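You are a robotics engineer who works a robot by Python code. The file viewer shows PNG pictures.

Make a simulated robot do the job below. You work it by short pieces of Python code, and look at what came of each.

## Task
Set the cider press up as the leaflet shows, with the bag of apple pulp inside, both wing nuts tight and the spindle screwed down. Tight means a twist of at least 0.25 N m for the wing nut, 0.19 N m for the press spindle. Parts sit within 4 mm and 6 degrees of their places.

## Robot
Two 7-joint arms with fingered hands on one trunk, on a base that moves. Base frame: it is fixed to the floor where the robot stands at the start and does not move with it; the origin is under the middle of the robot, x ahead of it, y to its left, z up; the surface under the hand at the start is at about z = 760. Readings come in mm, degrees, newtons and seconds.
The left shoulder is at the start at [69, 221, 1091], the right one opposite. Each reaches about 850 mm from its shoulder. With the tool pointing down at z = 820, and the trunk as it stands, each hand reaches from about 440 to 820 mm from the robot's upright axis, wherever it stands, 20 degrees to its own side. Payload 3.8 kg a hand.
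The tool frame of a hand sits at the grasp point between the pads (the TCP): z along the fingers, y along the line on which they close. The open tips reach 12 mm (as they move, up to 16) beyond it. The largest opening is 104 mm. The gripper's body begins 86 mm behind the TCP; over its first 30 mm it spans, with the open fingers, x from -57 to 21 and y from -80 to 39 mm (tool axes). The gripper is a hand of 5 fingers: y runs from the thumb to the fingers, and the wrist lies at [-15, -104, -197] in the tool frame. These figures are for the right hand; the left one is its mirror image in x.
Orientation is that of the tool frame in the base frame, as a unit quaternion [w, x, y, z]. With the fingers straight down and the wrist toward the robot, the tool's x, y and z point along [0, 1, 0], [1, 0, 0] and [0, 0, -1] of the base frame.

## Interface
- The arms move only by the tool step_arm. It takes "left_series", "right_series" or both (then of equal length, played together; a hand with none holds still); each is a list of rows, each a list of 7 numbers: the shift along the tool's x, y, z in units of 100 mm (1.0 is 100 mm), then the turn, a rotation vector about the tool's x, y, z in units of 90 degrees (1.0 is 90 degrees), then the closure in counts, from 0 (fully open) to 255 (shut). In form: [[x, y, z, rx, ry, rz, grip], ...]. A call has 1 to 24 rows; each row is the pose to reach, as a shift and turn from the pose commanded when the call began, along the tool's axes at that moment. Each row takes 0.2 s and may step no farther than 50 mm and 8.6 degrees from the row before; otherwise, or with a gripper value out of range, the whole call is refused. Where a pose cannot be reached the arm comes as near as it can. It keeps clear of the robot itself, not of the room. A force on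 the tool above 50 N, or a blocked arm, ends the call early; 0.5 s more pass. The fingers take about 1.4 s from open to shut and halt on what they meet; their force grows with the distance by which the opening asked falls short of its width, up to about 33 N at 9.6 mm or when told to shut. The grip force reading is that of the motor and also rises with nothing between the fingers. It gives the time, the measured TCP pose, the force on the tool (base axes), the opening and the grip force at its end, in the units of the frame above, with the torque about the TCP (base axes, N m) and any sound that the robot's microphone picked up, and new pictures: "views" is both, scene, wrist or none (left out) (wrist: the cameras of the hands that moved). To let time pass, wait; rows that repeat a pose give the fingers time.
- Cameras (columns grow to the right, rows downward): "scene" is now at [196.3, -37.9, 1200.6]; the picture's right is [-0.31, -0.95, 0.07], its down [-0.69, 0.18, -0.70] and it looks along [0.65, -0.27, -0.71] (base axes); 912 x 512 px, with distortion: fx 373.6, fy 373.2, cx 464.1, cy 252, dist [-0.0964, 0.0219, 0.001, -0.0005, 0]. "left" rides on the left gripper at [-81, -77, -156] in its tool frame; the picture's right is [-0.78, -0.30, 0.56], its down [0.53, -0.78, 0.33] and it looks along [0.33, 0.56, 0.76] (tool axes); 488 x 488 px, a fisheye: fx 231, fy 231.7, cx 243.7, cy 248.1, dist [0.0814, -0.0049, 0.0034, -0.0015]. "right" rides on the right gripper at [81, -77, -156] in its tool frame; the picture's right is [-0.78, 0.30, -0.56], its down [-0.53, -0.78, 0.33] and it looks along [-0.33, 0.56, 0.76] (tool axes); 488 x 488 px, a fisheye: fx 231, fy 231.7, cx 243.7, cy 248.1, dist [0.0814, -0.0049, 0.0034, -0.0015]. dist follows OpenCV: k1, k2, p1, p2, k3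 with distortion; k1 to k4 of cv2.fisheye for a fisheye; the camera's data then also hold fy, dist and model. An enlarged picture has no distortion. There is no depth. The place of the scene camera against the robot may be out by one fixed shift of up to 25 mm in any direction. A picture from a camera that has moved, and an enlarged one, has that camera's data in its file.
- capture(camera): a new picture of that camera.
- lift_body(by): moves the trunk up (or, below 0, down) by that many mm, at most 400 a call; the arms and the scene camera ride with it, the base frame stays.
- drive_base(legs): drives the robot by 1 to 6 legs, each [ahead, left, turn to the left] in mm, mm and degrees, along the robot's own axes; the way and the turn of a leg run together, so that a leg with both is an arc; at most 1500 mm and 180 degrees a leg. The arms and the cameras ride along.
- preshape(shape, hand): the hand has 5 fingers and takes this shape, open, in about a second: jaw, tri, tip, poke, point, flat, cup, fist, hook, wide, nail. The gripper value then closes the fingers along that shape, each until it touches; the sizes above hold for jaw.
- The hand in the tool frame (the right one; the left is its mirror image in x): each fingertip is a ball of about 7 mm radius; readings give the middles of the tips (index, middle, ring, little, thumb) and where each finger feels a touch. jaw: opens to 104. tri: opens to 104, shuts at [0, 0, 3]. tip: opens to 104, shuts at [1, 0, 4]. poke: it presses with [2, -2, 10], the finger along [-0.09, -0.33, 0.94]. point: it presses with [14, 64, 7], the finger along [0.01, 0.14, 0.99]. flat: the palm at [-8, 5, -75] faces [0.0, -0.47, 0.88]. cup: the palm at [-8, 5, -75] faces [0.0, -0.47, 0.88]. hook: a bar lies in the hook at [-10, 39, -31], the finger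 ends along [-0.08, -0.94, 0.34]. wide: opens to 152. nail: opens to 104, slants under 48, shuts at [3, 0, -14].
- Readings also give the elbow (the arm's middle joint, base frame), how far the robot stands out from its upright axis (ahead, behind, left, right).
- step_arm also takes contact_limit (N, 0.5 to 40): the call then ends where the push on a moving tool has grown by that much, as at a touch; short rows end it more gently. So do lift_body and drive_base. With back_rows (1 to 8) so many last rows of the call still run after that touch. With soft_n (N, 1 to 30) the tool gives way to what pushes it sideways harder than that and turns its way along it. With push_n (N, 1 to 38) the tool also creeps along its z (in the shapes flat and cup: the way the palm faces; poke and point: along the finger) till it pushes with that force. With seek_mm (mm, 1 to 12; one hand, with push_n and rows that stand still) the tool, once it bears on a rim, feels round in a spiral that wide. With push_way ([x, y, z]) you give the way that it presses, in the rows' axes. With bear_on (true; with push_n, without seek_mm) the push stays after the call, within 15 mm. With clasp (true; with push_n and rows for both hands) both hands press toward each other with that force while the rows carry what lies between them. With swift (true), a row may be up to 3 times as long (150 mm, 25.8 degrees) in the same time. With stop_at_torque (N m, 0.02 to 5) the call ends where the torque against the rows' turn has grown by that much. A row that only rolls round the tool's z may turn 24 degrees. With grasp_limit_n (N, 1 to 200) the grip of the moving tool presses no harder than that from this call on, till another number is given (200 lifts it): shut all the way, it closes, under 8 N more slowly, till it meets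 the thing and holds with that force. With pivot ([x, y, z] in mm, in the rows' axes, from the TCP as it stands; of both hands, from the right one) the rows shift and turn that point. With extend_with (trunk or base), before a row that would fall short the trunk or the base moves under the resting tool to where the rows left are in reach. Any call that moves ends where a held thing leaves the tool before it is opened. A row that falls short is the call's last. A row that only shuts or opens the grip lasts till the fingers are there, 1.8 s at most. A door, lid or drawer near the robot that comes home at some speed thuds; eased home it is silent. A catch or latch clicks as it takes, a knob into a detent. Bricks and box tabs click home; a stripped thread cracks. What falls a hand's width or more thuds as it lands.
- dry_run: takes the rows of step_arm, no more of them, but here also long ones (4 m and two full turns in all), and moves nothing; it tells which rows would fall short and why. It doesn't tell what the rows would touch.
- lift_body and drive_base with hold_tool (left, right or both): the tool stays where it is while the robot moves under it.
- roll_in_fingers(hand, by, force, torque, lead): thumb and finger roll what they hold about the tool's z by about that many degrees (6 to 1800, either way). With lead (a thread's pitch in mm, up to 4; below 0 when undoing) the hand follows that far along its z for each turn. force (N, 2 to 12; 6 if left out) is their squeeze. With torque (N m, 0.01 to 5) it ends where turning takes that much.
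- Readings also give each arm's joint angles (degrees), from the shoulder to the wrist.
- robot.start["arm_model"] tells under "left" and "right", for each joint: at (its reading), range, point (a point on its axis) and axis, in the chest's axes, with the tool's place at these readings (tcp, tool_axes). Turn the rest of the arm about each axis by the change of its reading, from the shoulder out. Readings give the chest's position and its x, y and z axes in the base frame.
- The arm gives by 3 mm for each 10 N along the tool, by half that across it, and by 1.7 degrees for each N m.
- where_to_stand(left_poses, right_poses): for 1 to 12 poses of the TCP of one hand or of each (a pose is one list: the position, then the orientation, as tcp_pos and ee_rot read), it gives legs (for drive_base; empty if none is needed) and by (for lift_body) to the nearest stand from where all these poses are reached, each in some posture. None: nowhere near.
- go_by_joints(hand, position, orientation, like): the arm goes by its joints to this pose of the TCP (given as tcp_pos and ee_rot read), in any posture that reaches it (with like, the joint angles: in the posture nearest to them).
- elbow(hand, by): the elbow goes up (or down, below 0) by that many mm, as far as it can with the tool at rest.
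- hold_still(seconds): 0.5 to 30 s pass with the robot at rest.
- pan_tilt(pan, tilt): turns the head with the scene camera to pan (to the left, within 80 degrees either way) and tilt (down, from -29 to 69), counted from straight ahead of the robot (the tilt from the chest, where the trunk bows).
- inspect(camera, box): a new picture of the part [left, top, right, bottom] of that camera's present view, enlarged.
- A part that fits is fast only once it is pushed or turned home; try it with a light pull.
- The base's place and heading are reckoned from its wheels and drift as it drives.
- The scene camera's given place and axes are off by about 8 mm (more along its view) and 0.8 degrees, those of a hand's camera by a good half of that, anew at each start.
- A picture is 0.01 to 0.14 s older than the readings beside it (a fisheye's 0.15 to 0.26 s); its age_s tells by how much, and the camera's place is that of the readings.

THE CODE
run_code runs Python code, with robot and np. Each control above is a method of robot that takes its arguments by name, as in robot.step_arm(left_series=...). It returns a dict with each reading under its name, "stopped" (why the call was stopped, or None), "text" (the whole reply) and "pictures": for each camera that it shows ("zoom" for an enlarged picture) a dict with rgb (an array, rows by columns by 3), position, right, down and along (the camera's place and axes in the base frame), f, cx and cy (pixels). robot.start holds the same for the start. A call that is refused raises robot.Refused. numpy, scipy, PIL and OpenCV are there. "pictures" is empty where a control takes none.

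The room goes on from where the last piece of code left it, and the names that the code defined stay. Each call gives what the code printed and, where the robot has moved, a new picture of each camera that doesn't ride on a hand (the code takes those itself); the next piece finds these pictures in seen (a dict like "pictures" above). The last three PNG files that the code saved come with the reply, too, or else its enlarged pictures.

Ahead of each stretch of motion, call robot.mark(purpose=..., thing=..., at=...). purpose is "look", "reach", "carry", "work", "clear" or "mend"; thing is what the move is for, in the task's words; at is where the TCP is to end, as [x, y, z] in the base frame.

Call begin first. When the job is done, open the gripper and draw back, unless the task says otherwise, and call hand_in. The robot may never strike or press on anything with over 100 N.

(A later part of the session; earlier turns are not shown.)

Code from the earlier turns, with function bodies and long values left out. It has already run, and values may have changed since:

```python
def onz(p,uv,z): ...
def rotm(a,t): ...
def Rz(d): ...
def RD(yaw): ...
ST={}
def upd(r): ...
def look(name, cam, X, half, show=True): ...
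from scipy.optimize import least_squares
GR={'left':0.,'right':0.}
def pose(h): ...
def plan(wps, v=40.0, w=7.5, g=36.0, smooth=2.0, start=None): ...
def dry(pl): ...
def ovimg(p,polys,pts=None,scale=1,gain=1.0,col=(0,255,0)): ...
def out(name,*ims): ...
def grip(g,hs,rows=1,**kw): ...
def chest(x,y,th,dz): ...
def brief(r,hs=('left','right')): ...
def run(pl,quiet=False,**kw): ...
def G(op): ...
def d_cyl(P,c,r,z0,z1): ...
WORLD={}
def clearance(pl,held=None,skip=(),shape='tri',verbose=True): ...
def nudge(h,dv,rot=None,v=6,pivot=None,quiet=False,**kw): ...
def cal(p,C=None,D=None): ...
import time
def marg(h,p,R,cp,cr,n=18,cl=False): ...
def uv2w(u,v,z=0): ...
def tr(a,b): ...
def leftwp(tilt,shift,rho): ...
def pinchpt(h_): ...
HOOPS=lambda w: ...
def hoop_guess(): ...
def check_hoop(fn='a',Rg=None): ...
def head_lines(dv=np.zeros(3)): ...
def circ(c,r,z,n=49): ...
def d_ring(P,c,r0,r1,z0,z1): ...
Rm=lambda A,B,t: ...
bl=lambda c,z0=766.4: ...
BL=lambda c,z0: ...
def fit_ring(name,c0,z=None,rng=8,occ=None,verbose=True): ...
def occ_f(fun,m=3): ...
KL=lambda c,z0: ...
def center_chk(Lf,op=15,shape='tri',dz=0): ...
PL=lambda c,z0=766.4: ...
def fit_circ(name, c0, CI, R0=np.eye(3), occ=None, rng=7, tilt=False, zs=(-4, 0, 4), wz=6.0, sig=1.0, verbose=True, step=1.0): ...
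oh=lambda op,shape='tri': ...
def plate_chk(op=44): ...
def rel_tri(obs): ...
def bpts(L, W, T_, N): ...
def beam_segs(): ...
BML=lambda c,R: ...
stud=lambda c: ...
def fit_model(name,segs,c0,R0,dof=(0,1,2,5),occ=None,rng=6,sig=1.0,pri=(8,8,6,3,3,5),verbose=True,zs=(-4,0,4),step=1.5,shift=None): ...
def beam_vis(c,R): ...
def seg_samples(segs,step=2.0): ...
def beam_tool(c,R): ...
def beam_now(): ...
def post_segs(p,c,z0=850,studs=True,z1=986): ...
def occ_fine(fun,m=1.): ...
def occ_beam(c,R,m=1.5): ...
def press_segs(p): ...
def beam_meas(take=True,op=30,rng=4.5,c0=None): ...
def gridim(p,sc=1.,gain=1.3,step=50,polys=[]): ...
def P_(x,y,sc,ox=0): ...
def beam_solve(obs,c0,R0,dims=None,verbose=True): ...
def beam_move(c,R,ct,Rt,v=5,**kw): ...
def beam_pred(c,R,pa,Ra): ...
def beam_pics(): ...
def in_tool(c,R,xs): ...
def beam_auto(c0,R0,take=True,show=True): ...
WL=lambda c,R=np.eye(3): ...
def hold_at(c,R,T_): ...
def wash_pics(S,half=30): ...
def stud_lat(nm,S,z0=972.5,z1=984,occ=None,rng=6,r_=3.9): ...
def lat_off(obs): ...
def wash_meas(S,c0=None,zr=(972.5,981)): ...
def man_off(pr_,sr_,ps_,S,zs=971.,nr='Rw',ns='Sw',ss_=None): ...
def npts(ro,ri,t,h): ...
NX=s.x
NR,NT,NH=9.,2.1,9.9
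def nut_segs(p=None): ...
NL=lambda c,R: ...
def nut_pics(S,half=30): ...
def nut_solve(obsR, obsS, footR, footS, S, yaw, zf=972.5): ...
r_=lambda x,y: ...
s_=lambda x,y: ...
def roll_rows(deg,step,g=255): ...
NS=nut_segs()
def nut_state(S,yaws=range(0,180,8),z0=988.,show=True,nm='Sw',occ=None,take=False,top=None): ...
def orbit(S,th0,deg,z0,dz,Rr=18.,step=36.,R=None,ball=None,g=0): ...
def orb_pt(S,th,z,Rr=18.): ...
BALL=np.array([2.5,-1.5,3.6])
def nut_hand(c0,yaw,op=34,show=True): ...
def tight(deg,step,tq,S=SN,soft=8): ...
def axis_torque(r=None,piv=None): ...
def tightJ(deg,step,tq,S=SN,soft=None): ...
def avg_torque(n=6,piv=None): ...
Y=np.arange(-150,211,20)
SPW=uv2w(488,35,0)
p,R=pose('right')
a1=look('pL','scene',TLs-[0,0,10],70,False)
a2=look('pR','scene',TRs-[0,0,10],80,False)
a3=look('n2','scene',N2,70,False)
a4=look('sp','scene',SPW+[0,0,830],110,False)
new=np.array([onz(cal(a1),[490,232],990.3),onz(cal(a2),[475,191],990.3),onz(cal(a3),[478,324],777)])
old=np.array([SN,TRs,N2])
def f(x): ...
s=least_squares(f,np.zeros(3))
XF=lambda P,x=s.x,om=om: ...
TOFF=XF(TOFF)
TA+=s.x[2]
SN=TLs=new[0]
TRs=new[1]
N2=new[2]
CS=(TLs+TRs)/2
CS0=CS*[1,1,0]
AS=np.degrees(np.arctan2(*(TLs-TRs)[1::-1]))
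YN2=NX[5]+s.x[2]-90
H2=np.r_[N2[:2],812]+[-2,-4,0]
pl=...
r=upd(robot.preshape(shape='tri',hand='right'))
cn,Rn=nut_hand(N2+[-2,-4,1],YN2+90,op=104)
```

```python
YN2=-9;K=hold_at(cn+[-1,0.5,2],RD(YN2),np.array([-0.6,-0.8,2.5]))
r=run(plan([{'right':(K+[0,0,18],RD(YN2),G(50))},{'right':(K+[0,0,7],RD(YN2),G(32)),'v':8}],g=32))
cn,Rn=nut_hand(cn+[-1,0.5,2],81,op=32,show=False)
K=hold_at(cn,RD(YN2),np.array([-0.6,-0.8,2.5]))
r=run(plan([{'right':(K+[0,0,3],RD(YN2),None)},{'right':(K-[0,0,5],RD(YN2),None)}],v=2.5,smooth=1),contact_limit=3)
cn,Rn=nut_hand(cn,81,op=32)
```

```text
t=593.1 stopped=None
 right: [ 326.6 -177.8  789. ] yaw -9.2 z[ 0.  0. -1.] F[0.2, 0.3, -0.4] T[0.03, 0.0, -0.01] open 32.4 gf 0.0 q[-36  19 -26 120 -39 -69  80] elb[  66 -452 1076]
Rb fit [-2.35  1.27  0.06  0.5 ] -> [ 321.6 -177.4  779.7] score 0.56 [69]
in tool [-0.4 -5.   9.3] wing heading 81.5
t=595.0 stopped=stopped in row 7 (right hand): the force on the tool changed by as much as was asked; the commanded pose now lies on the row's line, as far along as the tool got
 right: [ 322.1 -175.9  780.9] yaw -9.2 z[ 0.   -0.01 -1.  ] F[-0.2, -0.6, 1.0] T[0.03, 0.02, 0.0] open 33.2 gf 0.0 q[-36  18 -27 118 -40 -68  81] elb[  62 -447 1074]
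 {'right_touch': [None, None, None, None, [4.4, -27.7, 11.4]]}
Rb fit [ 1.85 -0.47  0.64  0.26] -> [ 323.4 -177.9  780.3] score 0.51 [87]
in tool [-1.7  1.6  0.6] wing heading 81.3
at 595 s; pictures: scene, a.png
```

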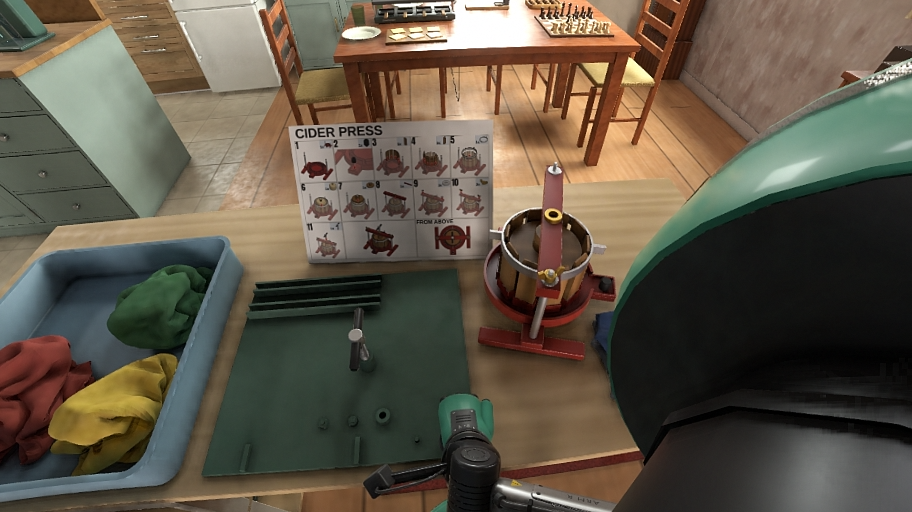

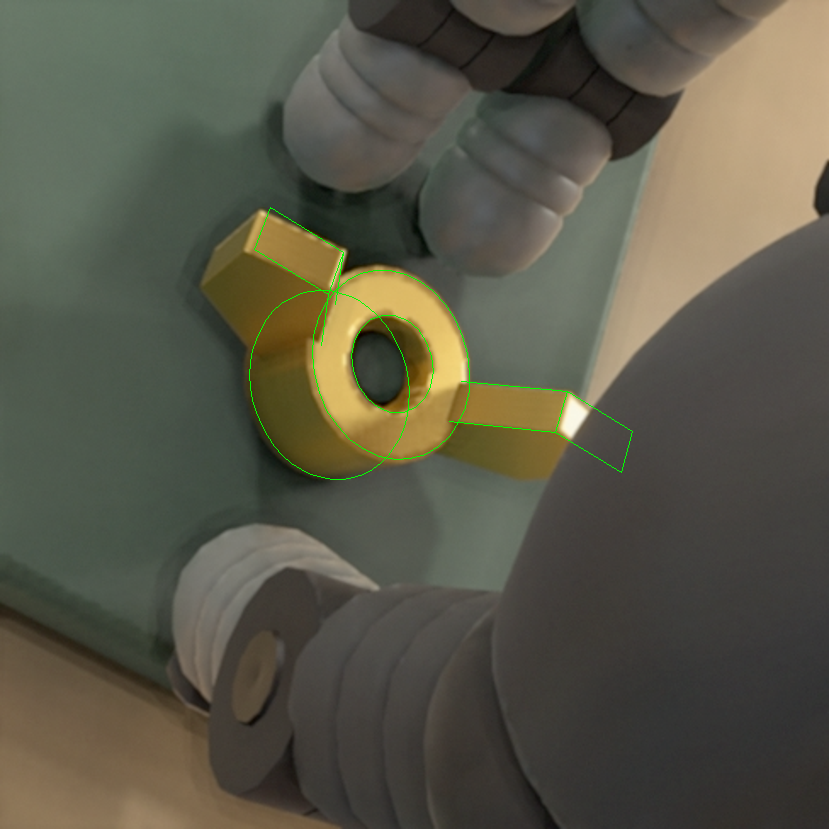

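```python
sh=[-0.012,0.024,0,0,0,0]
r=upd(robot.step_arm(right_series=[sh+[G(28)],sh+[255],sh+[255]],grasp_limit_n=9,views='none'));GR['right']=255;brief(r,['right']);print(ST['right_fingertips'])
robot.mark(purpose='carry',thing='wing nut',at=list(TRs+[0,0,14]))
p,R=pose('right');r=run(plan([{'right':(p+[0,0,30],R,None)}],v=8,smooth=1))
time.sleep(0.3);p1,R1=pose('right');print(ST['right_fingertips'])
a=look('Rb','right',p1+R1@[0,0,3],36,False);cn,Rn=fit_model('Rb',NS,p1+R1@[-1,-0.5,2.5],Rn,dof=range(6),occ=oh(16),rng=3,step=1.,zs=(0,),pri=(8,8,2,8,8,8));print((cn-p1)@R1,np.round(R1.T@Rn,2))
out('a',ovimg(cal(a),NL(cn,Rn),gain=1.4,scale=1.8))
```

```text
t=596.7 stopped=None
 right: [ 325.5 -176.7  781.5] yaw -9.2 z[ 0.   -0.01 -1.  ] F[-3.4, 0.8, 0.0] T[0.04, 0.02, 0.0] open 18.6 gf 9.2 q[-36  19 -27 118 -40 -68  80] elb[  64 -449 1079]
 {'left_mean force': [0.18, 0.25, 0.22], 'right_mean force': [-2.7, 0.8, 0.48], 'right_touch': [[4.5, 6.5, 2.1], [-6.5, 8.1, 3.5], None, None, [-1.1, -8.5, 1.7]]}
[[7.7, 12.3, 1.2], [-8.9, 13.3, 3.1], [-24.9, -6.2, -64.3], [-37.0, -6.0, -70.5], [1.4, -13.1, 2.9]]
t=598.1 stopped=None
 right: [ 324.9 -179.   810.4] yaw -9.2 z[-0.   -0.01 -1.  ] F[0.0, -0.2, -0.3] T[-0.01, -0.01, 0.0] open 13.3 gf 6.4 q[-38  19 -26 125 -39 -72  77] elb[  57 -451 1078]
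 {'right_touch': [[3.7, 8.0, 2.8], [-6.5, 8.7, 2.5], None, None, [-0.6, -7.6, 2.6]]}
[[7.9, 12.1, 4.5], [-9.3, 13.5, 4.1], [-24.6, -4.4, -66.1], [-37.0, -6.0, -70.5], [1.4, -13.1, 2.9]]
Rb fit [0.6  0.14 0.58 7.52 0.3  0.21] -> [ 324.8 -179.8  808.5] score 0.50 [48]
[-0.77  0.07  1.92] [[ 1.   -0.01 -0.  ]
 [-0.01 -0.99  0.13]
 [-0.   -0.13 -0.99]]
at 598 s; pictures: scene, a.png
```

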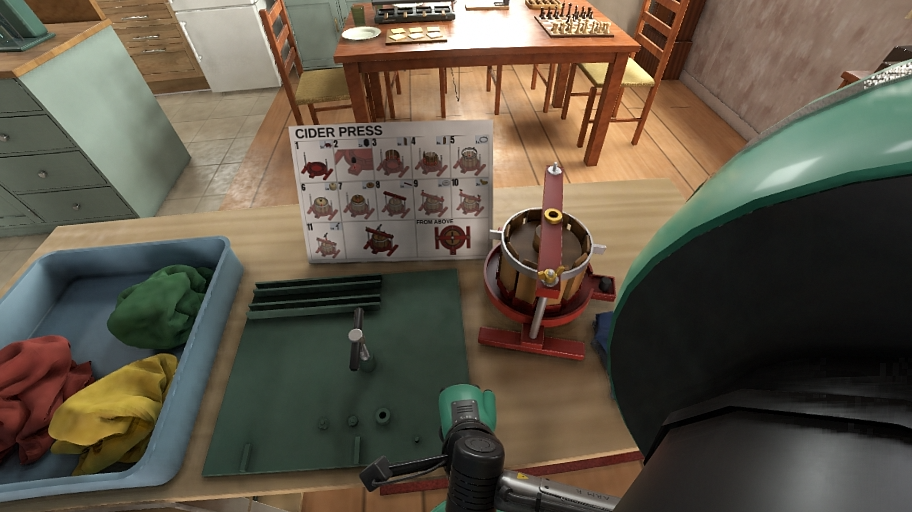

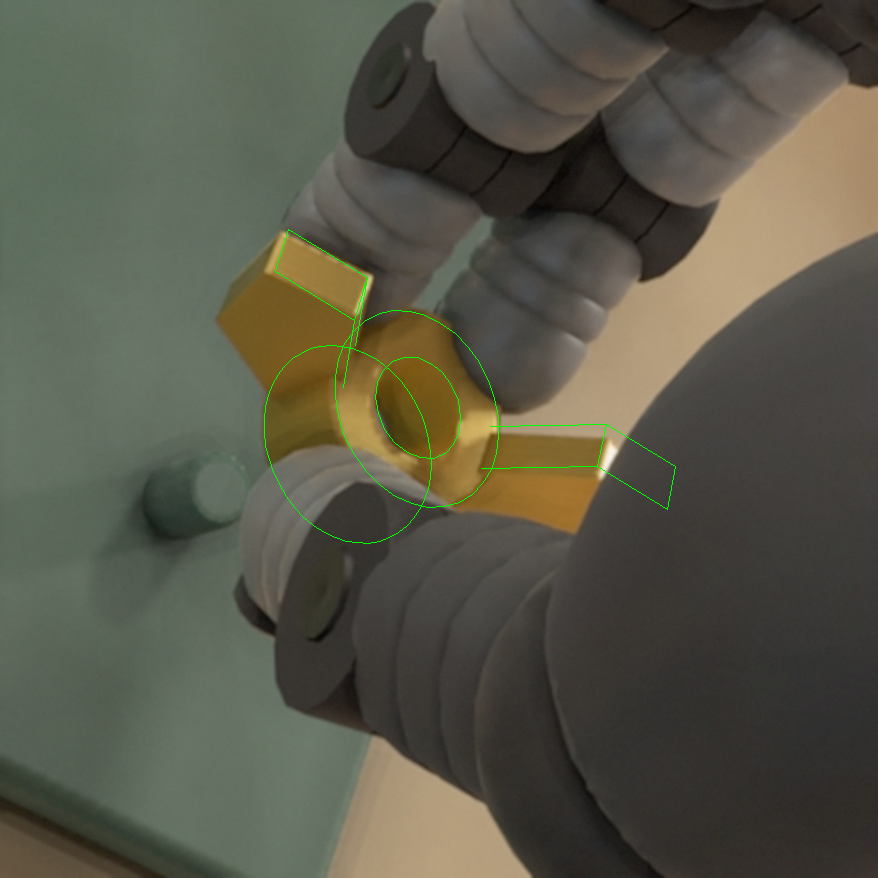

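```python
NTc=np.array([-0.8,0,2.]);YS=55;n_=np.array([0,0.09,-1]);n_/=np.linalg.norm(n_)
RF=RD(YS)@rotm([1,0,0],np.radians(-5.2));print(RF@n_);assert (RF@n_)[2]>0.9995
p,R=pose('right');T=hold_at(TRs+[-2,-5,10.5+8],RF,NTc)
pl=plan([{'right':(p+[25,-5,90],RD(0),None),'v':40},{'right':(np.array([470,-230,1025.]),RD(22),None),'v':46},{'right':(T+[-45,55,35],Rm(RD(40),RF,0.7),None),'v':46},{'right':(T+[-3,4,9],RF,None),'v':30},{'right':(T,RF,None),'v':10}],smooth=2)
clearance(pl,held=(10,np.array([(0,0,7,9),(17,0,-3,6),(-17,0,-3,6)])));dry(pl);r=run(pl)
nut_pics(TRs)
```

```text
[-0. -0.  1.]
clear: r-postR 5@18[0 0 7] | r-beam 25@18[0 0 7] | r-nutL 63@10[  1 -12   3] | r-leaflet 67@14[ -9  31 -38] | r-postL 79@10[  1 -17  -7]
18 rows; right hand would fall short: row 5, 6, 7, 8, 9, 10, 11 (row 5: joint 4 at its end (1 is at the shoulder); short by 44.0 mm and 5.0 degrees; another posture of the arm reaches the last pose; with extend_with the robot looks for a place from which the rows are in reach)
right fingertips at the last pose, as now bent (base frame): [[696.0, -451.0, 1006.0], [710.0, -460.0, 1006.0], [710.0, -489.0, 1074.0], [719.0, -498.0, 1078.0], [687.0, -476.0, 1006.0]]
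t=599.7 stopped=None
 right: [ 368.5 -190.4  913.8] yaw 3.0 z[-0.  0. -1.] F[-0.1, 0.4, 0.6] T[-0.01, 0.0, 0.0] open 13.3 gf 6.2 q[-38  30 -16 144 -19 -77  60] elb[ 101 -497 1098]
 {'right_touch': [[3.8, 8.2, 3.9], [-7.0, 8.6, 2.8], None, None, [-0.3, -7.1, 3.4]], 'right hand out of reach, approached as far as the arm can': 'row 5 (row 5: joint 4 at its end (1 is at the shoulder); short by 43.0 mm and 5.0 degrees)', 'short': True}
at 600 s; pictures: scene, a.png
```

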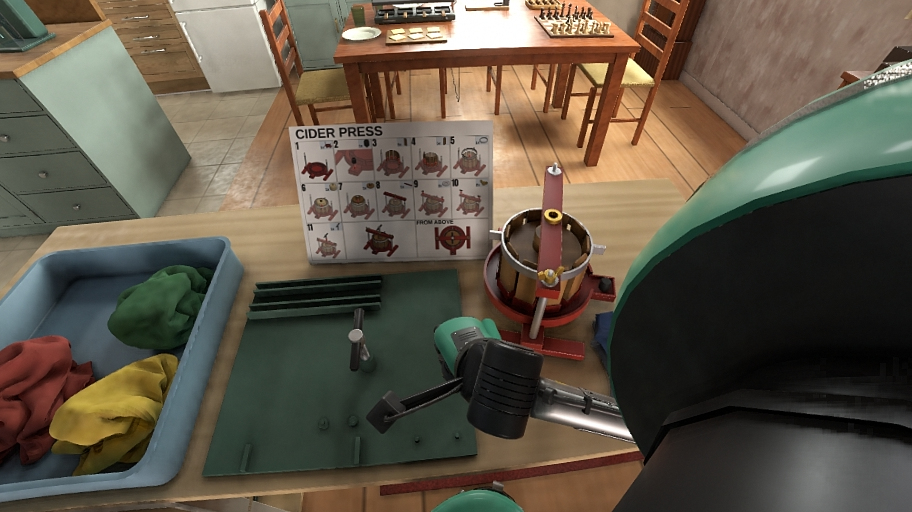

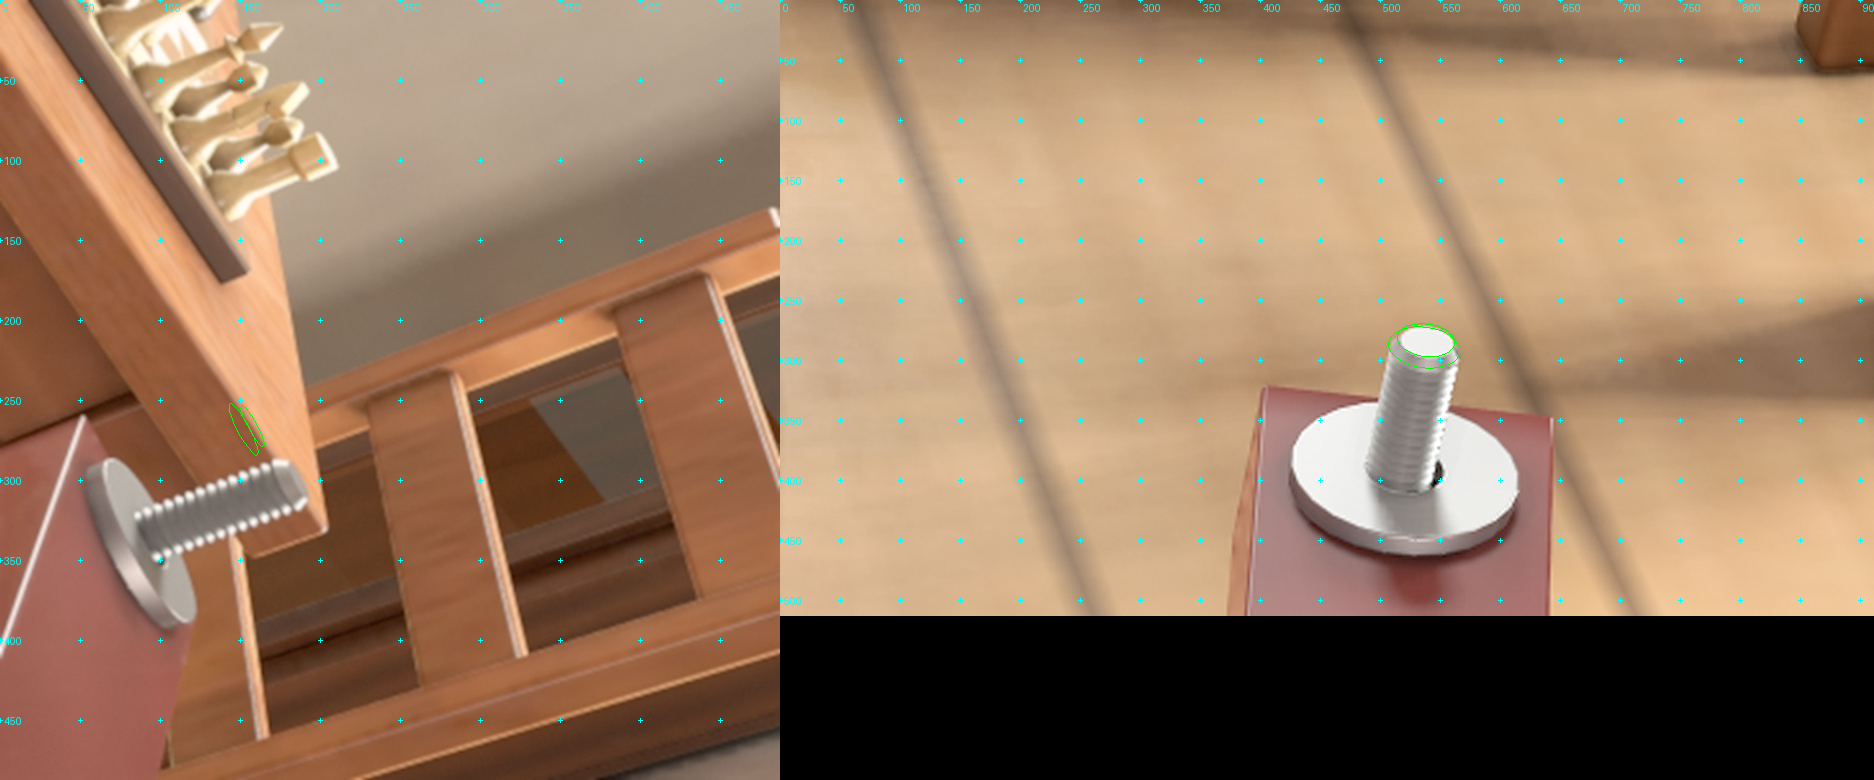

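```python
def ok(pl): return 'every row is in reach' in dry(pl)['text']
pl=plan([{'right':(np.array([490,-175,935.]),RD(22),None),'v':44},{'right':(np.array([575,-260,1020.]),RD(42),None),'v':46},{'right':(T+[-35,55,30],Rm(RD(50),RF,0.7),None),'v':46},{'right':(T+[-3,4,9],RF,None),'v':30},{'right':(T,RF,None),'v':10}],smooth=2)
cl=clearance(pl,held=(10,np.array([(0,0,7,9),(17,0,-3,6),(-17,0,-3,6)])))
if ok(pl) and cl>3: r=run(pl);nut_pics(TRs)
```

```text
clear: r-postR 5@15[0 0 7] | r-beam 25@15[0 0 7] | r-leaflet 59@11[ -9  31 -38] | r-placed 84@15[0 0 7] | r-nutL 87@2[-46  20 -86]
15 rows; every row is in reach
right fingertips at the last pose, as now bent (base frame): [[695.0, -449.0, 1010.0], [710.0, -458.0, 1010.0], [709.0, -486.0, 1079.0], [718.0, -495.0, 1082.0], [686.0, -474.0, 1010.0]]
t=603.2 stopped=None
 right: [ 693.5 -464.7 1014. ] yaw 55.2 z[ 0.05  0.07 -1.  ] F[0.2, -0.4, -0.4] T[0.05, 0.02, 0.0] open 12.6 gf 6.5 q[  3  65  15  63  97 -71 -64] elb[ 313 -530 1202]
 {'right_touch': [[3.7, 8.5, 2.9], [-7.0, 8.7, 2.5], None, None, [-0.8, -6.9, 3.1]]}
at 603 s; pictures: scene, a.png
```

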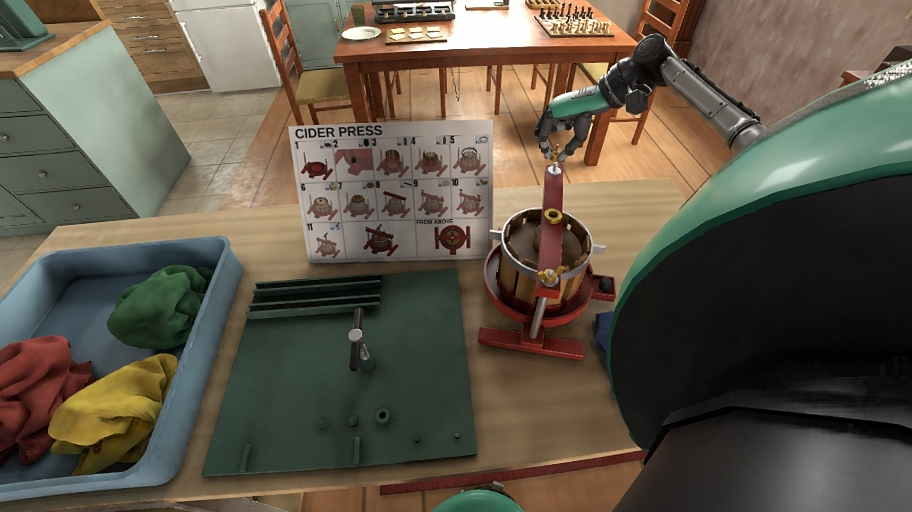

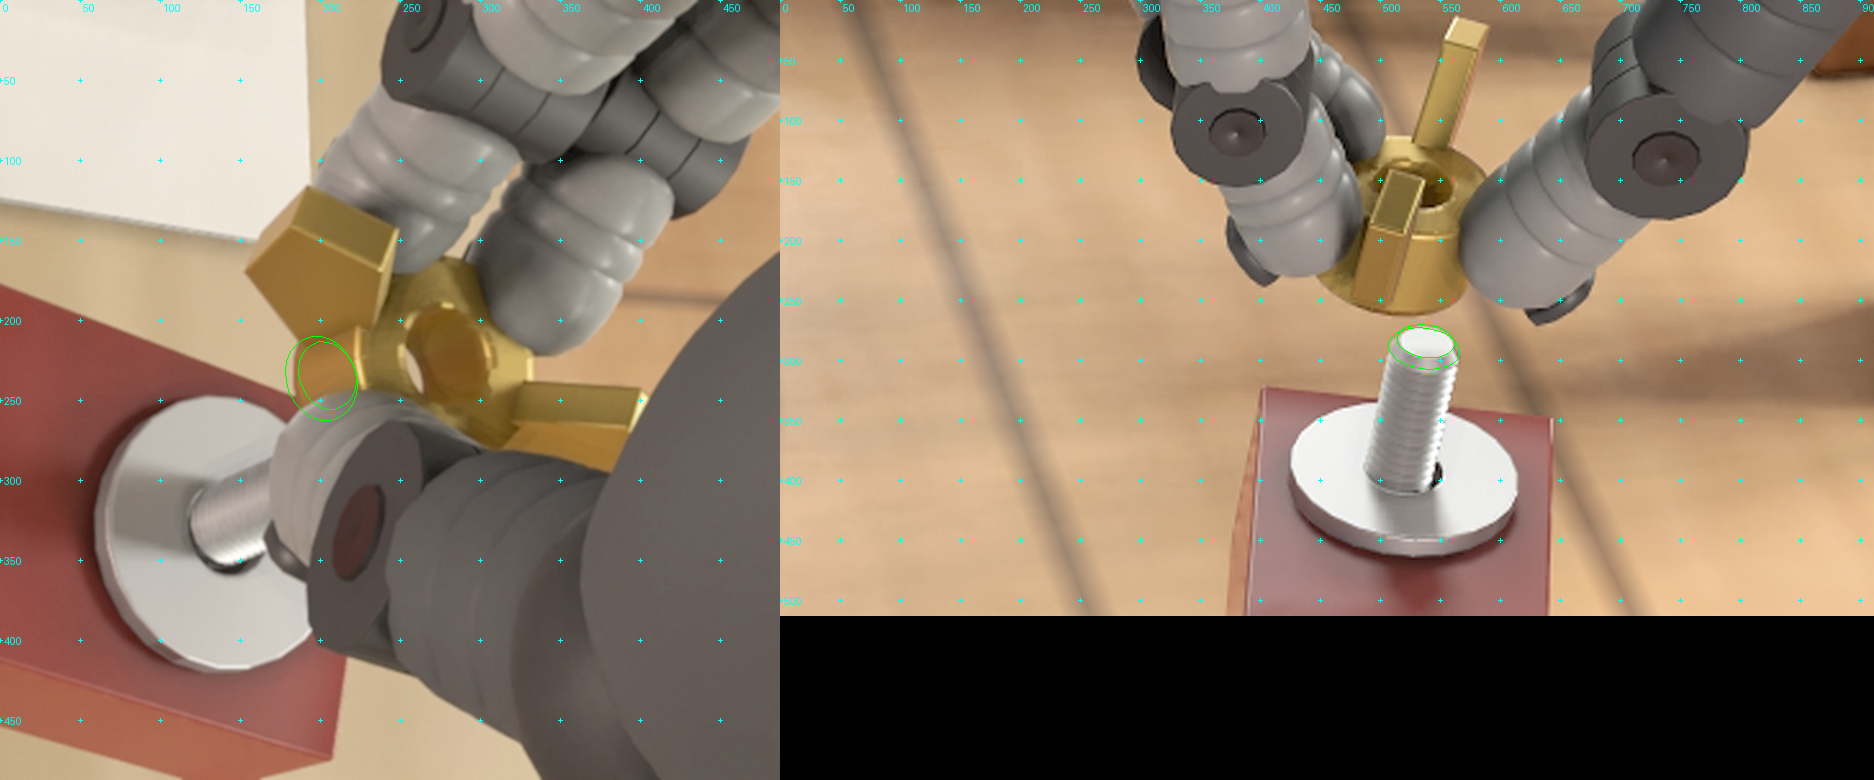

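```python
hi,ho=9.5,8.4
oR={(0,0,0):r_(446,360),(21,-NT,ho):r_(310,185),(13,-NT,hi):r_(399,229),(13,NT,hi):r_(381,270),(21,NT,ho):r_(291,226),(-13,-NT,hi):r_(643,388),(-13,NT,hi):r_(639,429)}
oS={(0,0,0):s_(1419,184),(-21,-NT,ho):s_(1454,17),(-21,NT,ho):s_(1488,21),(-13,NT,hi):s_(1477,47),(-13,-NT,hi):s_(1442,42),(13,-NT,hi):s_(1389,169),(13,NT,hi):s_(1424,173),(21,NT,ho):s_(1405,233),(21,-NT,ho):s_(1370,229)}
bot,x=nut_solve(oR,oS,r_(229,523),s_(1399,472),TRs,YS+90,zf=972.8)
print(man_off(r_(446,360),r_(229,523),s_(1419,184),TRs,zs=972.8,ss_=s_(1399,472)))
```

```text
res [ 1.8  0.9  0.1 -0.8 -0.6 -0.   0.5  0.7  1.  -0.1 -0.1 -1.1 -2.5 -0.3 -0.3  0.4 -0.1 -2.2  1.6 -0.6  0.3  1.5 -1.   0.4 -0.7  2.1  0.9  3.9  1.3 -0.7 -0.4
 -2.6 -0.7  0.7]
top [-0.1  5.4 22. ] bottom [ 0.1  5.2 11.5] tilt [-1.3 -0.9] yaw 143.8 hand off [ -3.7 -10.    1.3] scene off [-0.6  0.1  0. ]
part - stud [-0.57  5.65] z [1012.3 1012.7] stud in hand frame [ 695.1 -471.3  972.8] [ 697.2 -461.5  972.8]
(array([-0.57,  5.65]), [np.float64(1012.2617649061558), np.float64(1012.7344220285966)])
at 603 s; pictures: none, as the robot has not moved
```

```python
r=nudge('right',[0.2,-5.3,-9],v=3.5)
nut_pics(TRs,26)
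```

```text
t=604.3 stopped=None
 right: [ 693.6 -468.5 1005. ] yaw 55.2 z[ 0.05  0.07 -1.  ] F[0.3, -0.4, -0.2] T[-0.01, -0.01, -0.02] open 13.0 gf 6.2 q[  4  64  14  61  97 -71 -66] elb[ 308 -526 1198]
 {'right_touch': [[3.9, 8.1, 3.0], [-6.6, 8.8, 3.4], None, None, [-1.2, -6.4, 3.3]]}
at 604 s; pictures: scene, a.png
```

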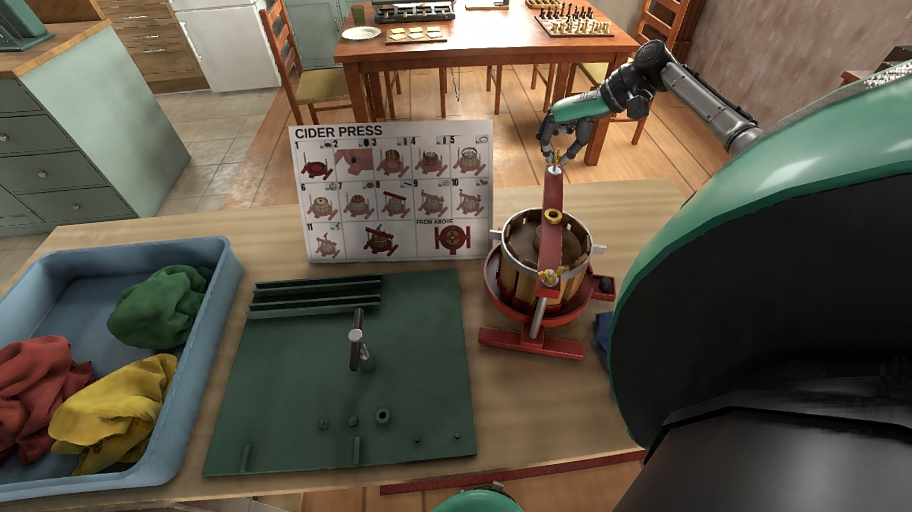

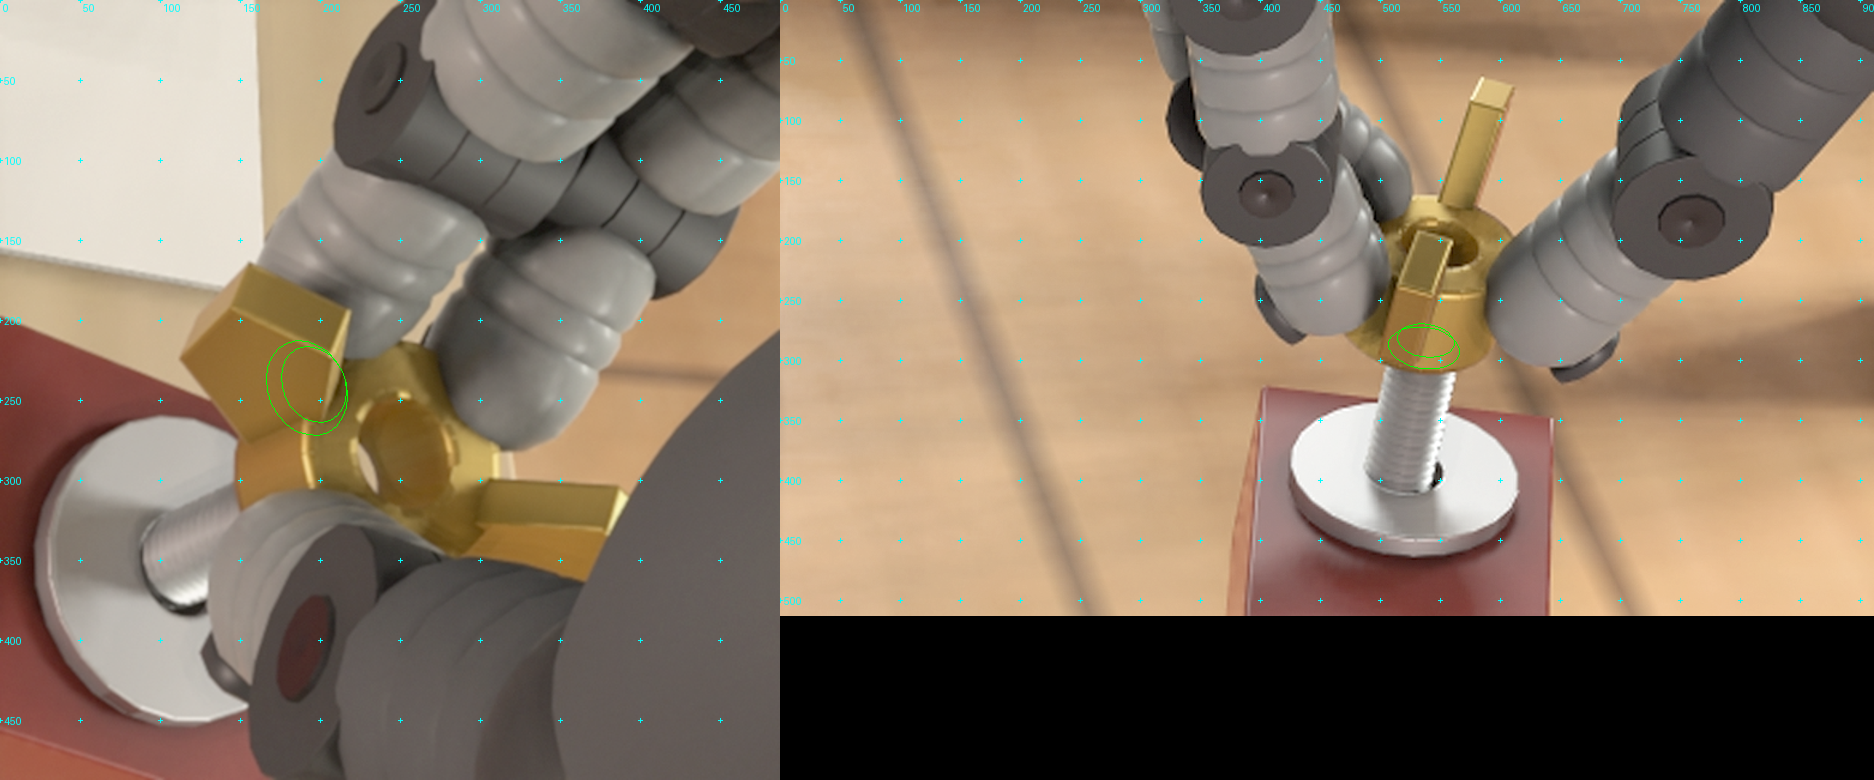

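```python
x,Z=man_off(r_(405,456),r_(185,557),s_(1446,243),TRs,zs=972.8,ss_=s_(1399,472))
if np.linalg.norm(x)<2.2:
    p,R=pose('right');d_=np.r_[-x,0]
    r=run(plan([{'right':(p+d_+[0,0,-0.7],R,None),'v':0.8},{'right':(p+d_+[0,0,-6],R,None),'v':1.6},{'right':(p+d_+[0,0,-18],R,None),'v':2.5}],smooth=1),contact_limit=3.5)
    nut_pics(TRs-[0,0,6],26)
```

```text
part - stud [0.34 0.18] z [1004.6 1003.5] stud in hand frame [ 693.6 -471.2  972.8] [ 697.1 -461.5  972.8]
t=607.2 stopped=stopped in row 11 (right hand): the force on the tool changed by as much as was asked; the commanded pose now lies on the row's line, as far along as the tool got
 right: [ 694.5 -469.3  989.5] yaw 55.2 z[ 0.05  0.07 -1.  ] F[-1.9, 0.7, 0.4] T[0.0, 0.02, 0.03] open 14.4 gf 8.9 q[  5  64  12  59  98 -70 -68] elb[ 308 -523 1196]
 {'right_touch': [[4.9, 7.1, 3.2], [-6.8, 7.6, 2.3], None, None, [-1.0, -6.7, 3.1]]}
at 607 s; pictures: scene, a.png
```

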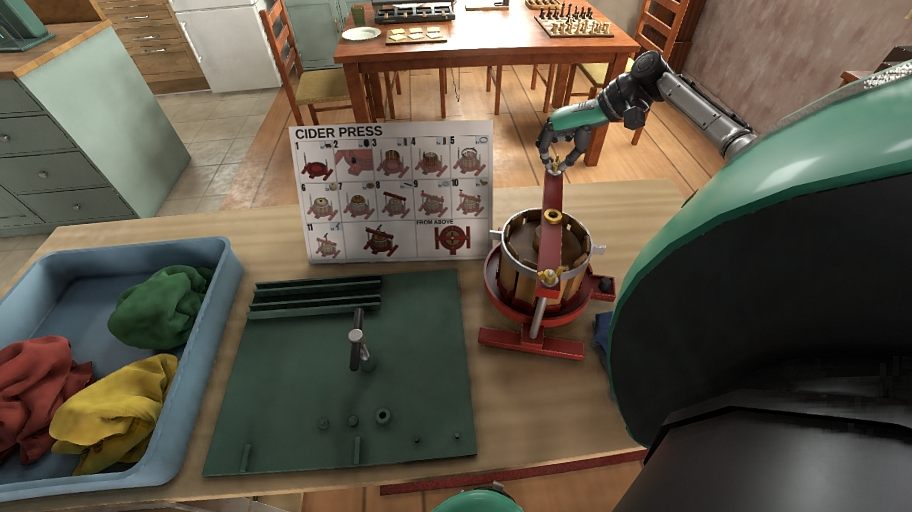

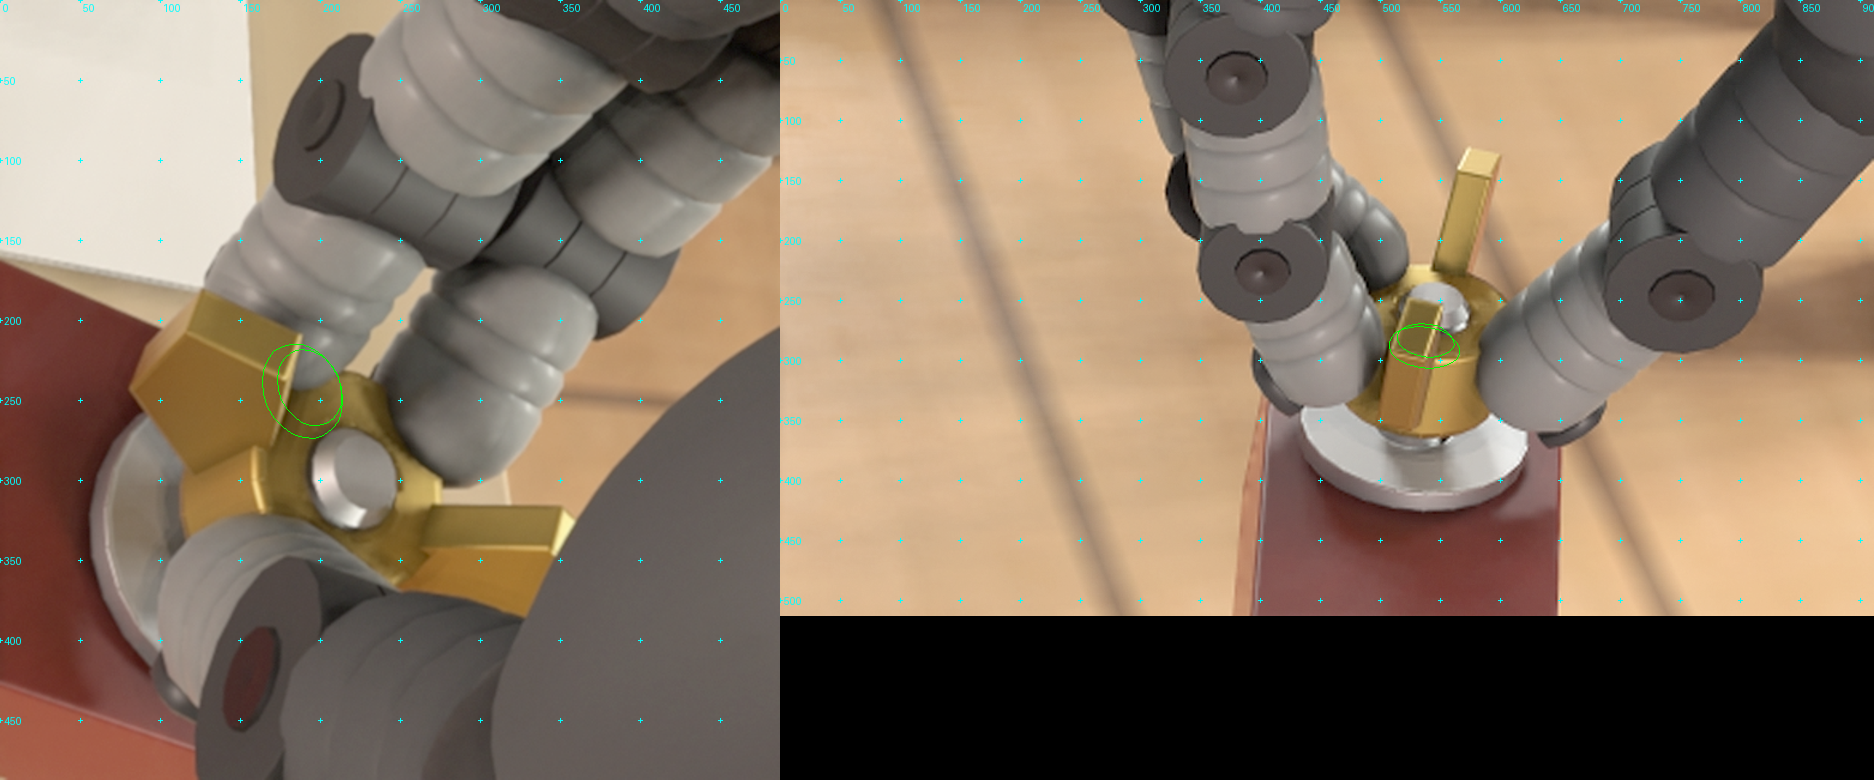

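```python
robot.mark(purpose='work',thing='wing nut',at=list(pose('right')[0]))
p,R=pose('right');ax=R.T@[0,0,-1.]
rows=[[0,0,0,0,0,0,255]]*2+[[0,0,0,*(ax*d/90),255] for d in np.arange(7,71,7)]
r=upd(robot.step_arm(right_series=rows,push_n=3,push_way=list(ax),soft_n=3,pivot=[-0.8,0.3,3],stop_at_torque=0.15,views='none'));brief(r,['right']);print(ST['right_fingertips'],r.get('heard'))
p,R=pose('right');CF=p+R@[-0.8,0.3,2];print('stud by the hand',CF)
robot.mark(purpose='reach',thing='wing nut',at=list(TRs+[0,0,20]))
r=grip(G(40),['right'])
YK=35;RK=RD(YK);p,R=pose('right');SF=np.array([693.8,-470.2,0])
pl=plan([{'right':(p+[0,0,16],R,None),'v':12},{'right':(p+[0,0,26],Rm(R,RK,0.3),None),'v':12},{'right':(orb_pt(SF,170,1012,12),RK,None)}])
if ok(pl):
    r=run(pl)
    r=upd(robot.preshape(shape='poke',hand='right'));GR['right']=0;brief(r,['right']);print(ST['right_fingertips'])
    SNf=TRs+[-0.6,0.1,0];xn=nut_state(SNf,take=True,yaws=range(0,180,6))
```

```text
t=610.1 stopped=None
 right: [ 695.7 -468.1  989.2] yaw -14.7 z[ 0.09 -0.02 -1.  ] F[-1.5, 0.1, 2.6] T[0.01, 0.04, 0.05] open 13.4 gf 7.3 q[-18  58  22  95  34 -59  41] elb[ 255 -542 1170]
 {'right_touch': [[4.5, 7.5, 2.7], [-6.6, 8.0, 1.9], None, None, [-0.4, -7.0, 2.6]]}
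[[8.4, 12.1, 3.4], [-8.5, 11.8, 4.0], [-24.6, -4.4, -66.1], [-37.0, -6.0, -70.5], [0.1, -12.5, 1.7]] None
stud by the hand [ 695.97 -468.99  987.23]
t=611.6 stopped=None
 right: [ 694.3 -467.8  986.6] yaw -14.6 z[ 0.09 -0.02 -1.  ] F[0.1, 0.9, -0.2] T[0.04, 0.04, -0.02] open 41.1 gf 0.0 q[-18  58  22  95  33 -59  41] elb[ 255 -542 1170]
 {'left_mean force': [0.19, -0.01, -0.17], 'right_mean force': [-0.44, -0.04, 0.8]}
10 rows; every row is in reach
right fingertips at the last pose, as now bent (base frame): [[703.0, -449.0, 1012.0], [713.0, -463.0, 1012.0], [694.0, -495.0, 1072.0], [700.0, -506.0, 1079.0], [662.0, -487.0, 1013.0]]
t=614.1 stopped=None
 right: [ 685.7 -470.  1016.7] yaw 34.7 z[-0.01  0.   -1.  ] F[-0.2, -0.1, -0.1] T[0.01, -0.02, 0.0] open 41.2 gf 0.2 q[-15  67  25  78  86 -61 -33] elb[ 280 -552 1211]
t=615.7 stopped=None
 right: [ 685.5 -469.8 1016.6] yaw 34.6 z[-0.  0. -1.] F[0.9, 0.3, -1.0] T[0.03, 0.05, 0.02] open 0.2 gf 0.1 q[-15  67  25  78  86 -61 -33] elb[ 280 -552 1211]
[[1.1, 5.4, 5.4], [-8.9, -3.2, -44.9], [-25.6, -7.2, -50.2], [-36.9, -7.8, -55.1], [9.5, -0.9, -38.3]]
nut [ -0.12  -0.24 988.48  95.17] score 0.41
at 616 s; pictures: scene, a.png
```

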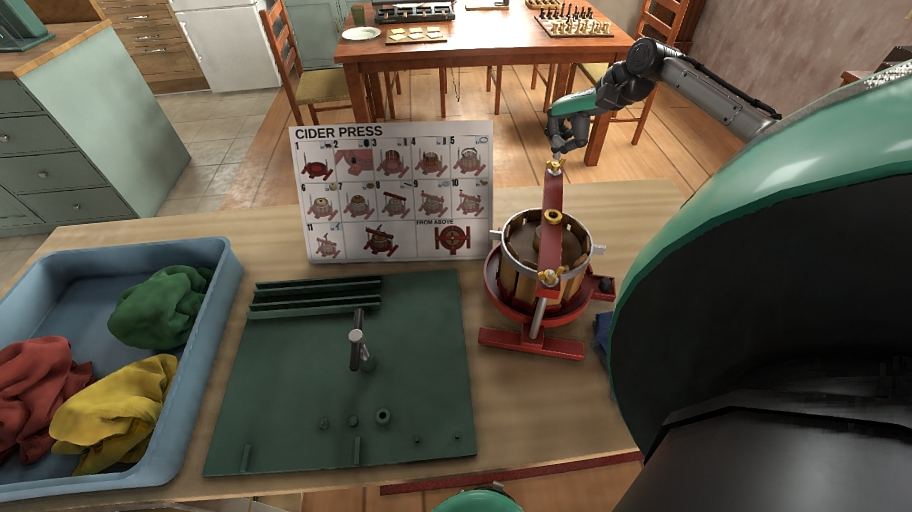

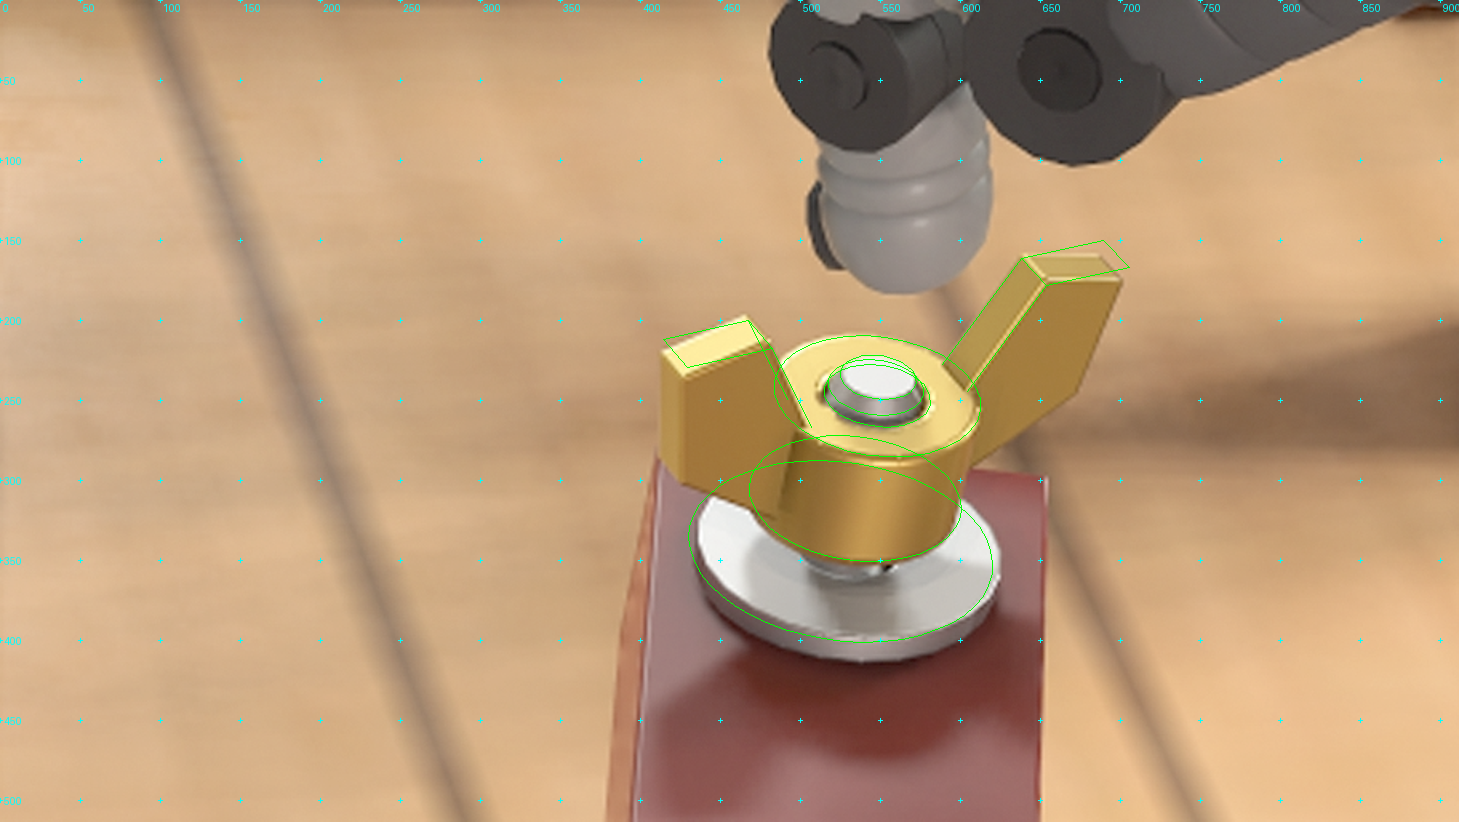

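```python
import time
print(pose('right'))
print(SF, SNf, BALL)
xn=nut_state(SNf,take=True,yaws=range(0,180,6))
print(xn)
```

```text
(array([ 685.5, -469.8, 1016.6]), array([[-0.57,  0.82, -0.  ],
       [ 0.82,  0.57,  0.  ],
       [ 0.01, -0.  , -1.  ]]))
[ 693.8 -470.2    0. ] [ 697.22 -461.53  990.3 ] [ 2.5 -1.5  3.6]
nut [ -0.11  -0.25 988.47  95.14] score 0.41
[ -0.11  -0.25 988.47  95.14]
at 616 s; pictures: a.png
```

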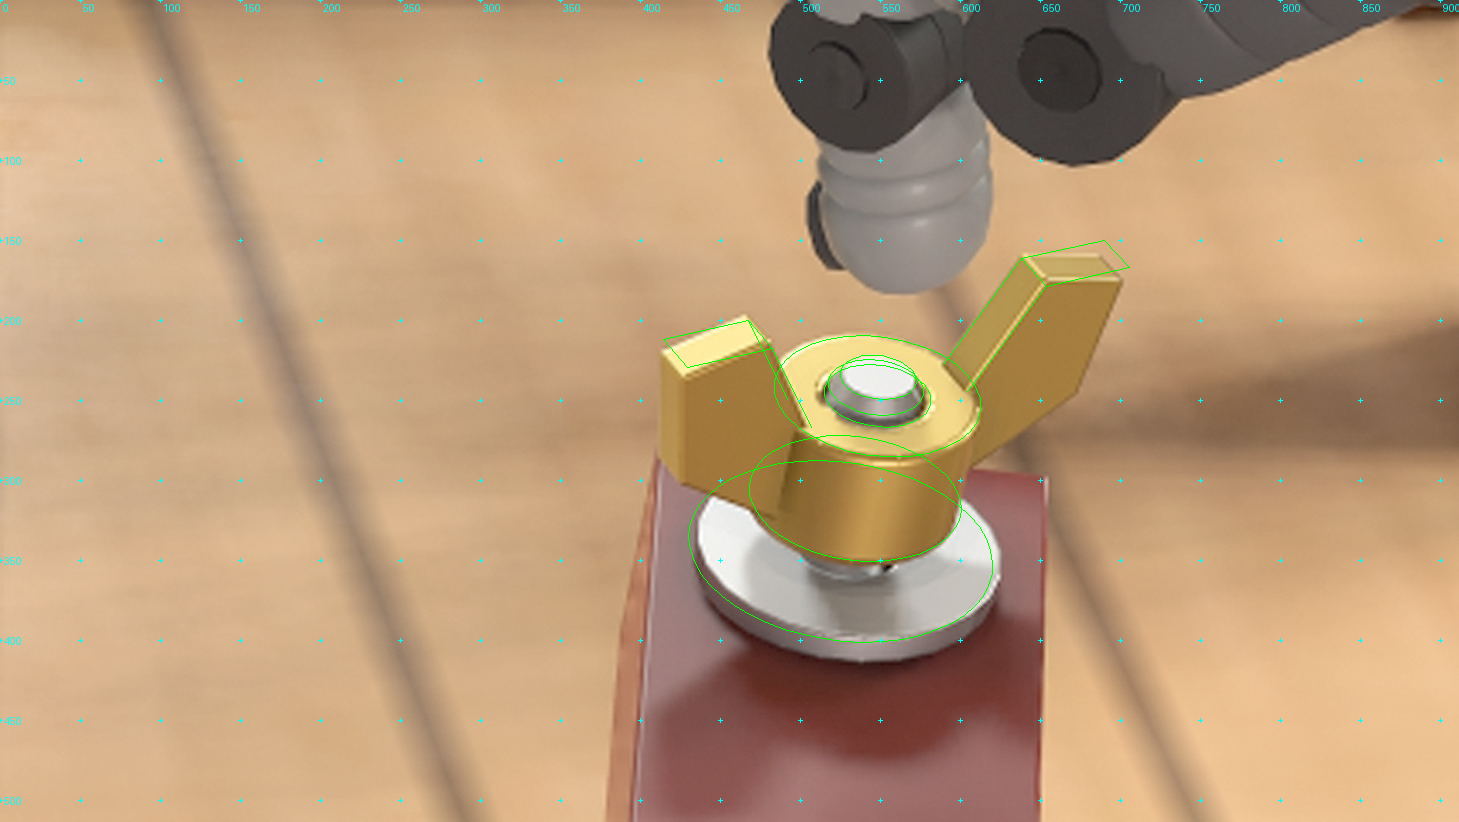

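```python
p,R=pose('right'); print('ball',p+R@BALL)
```

```text
ball [ 682.83 -468.58 1013.02]
at 616 s; pictures: none, as the robot has not moved
```

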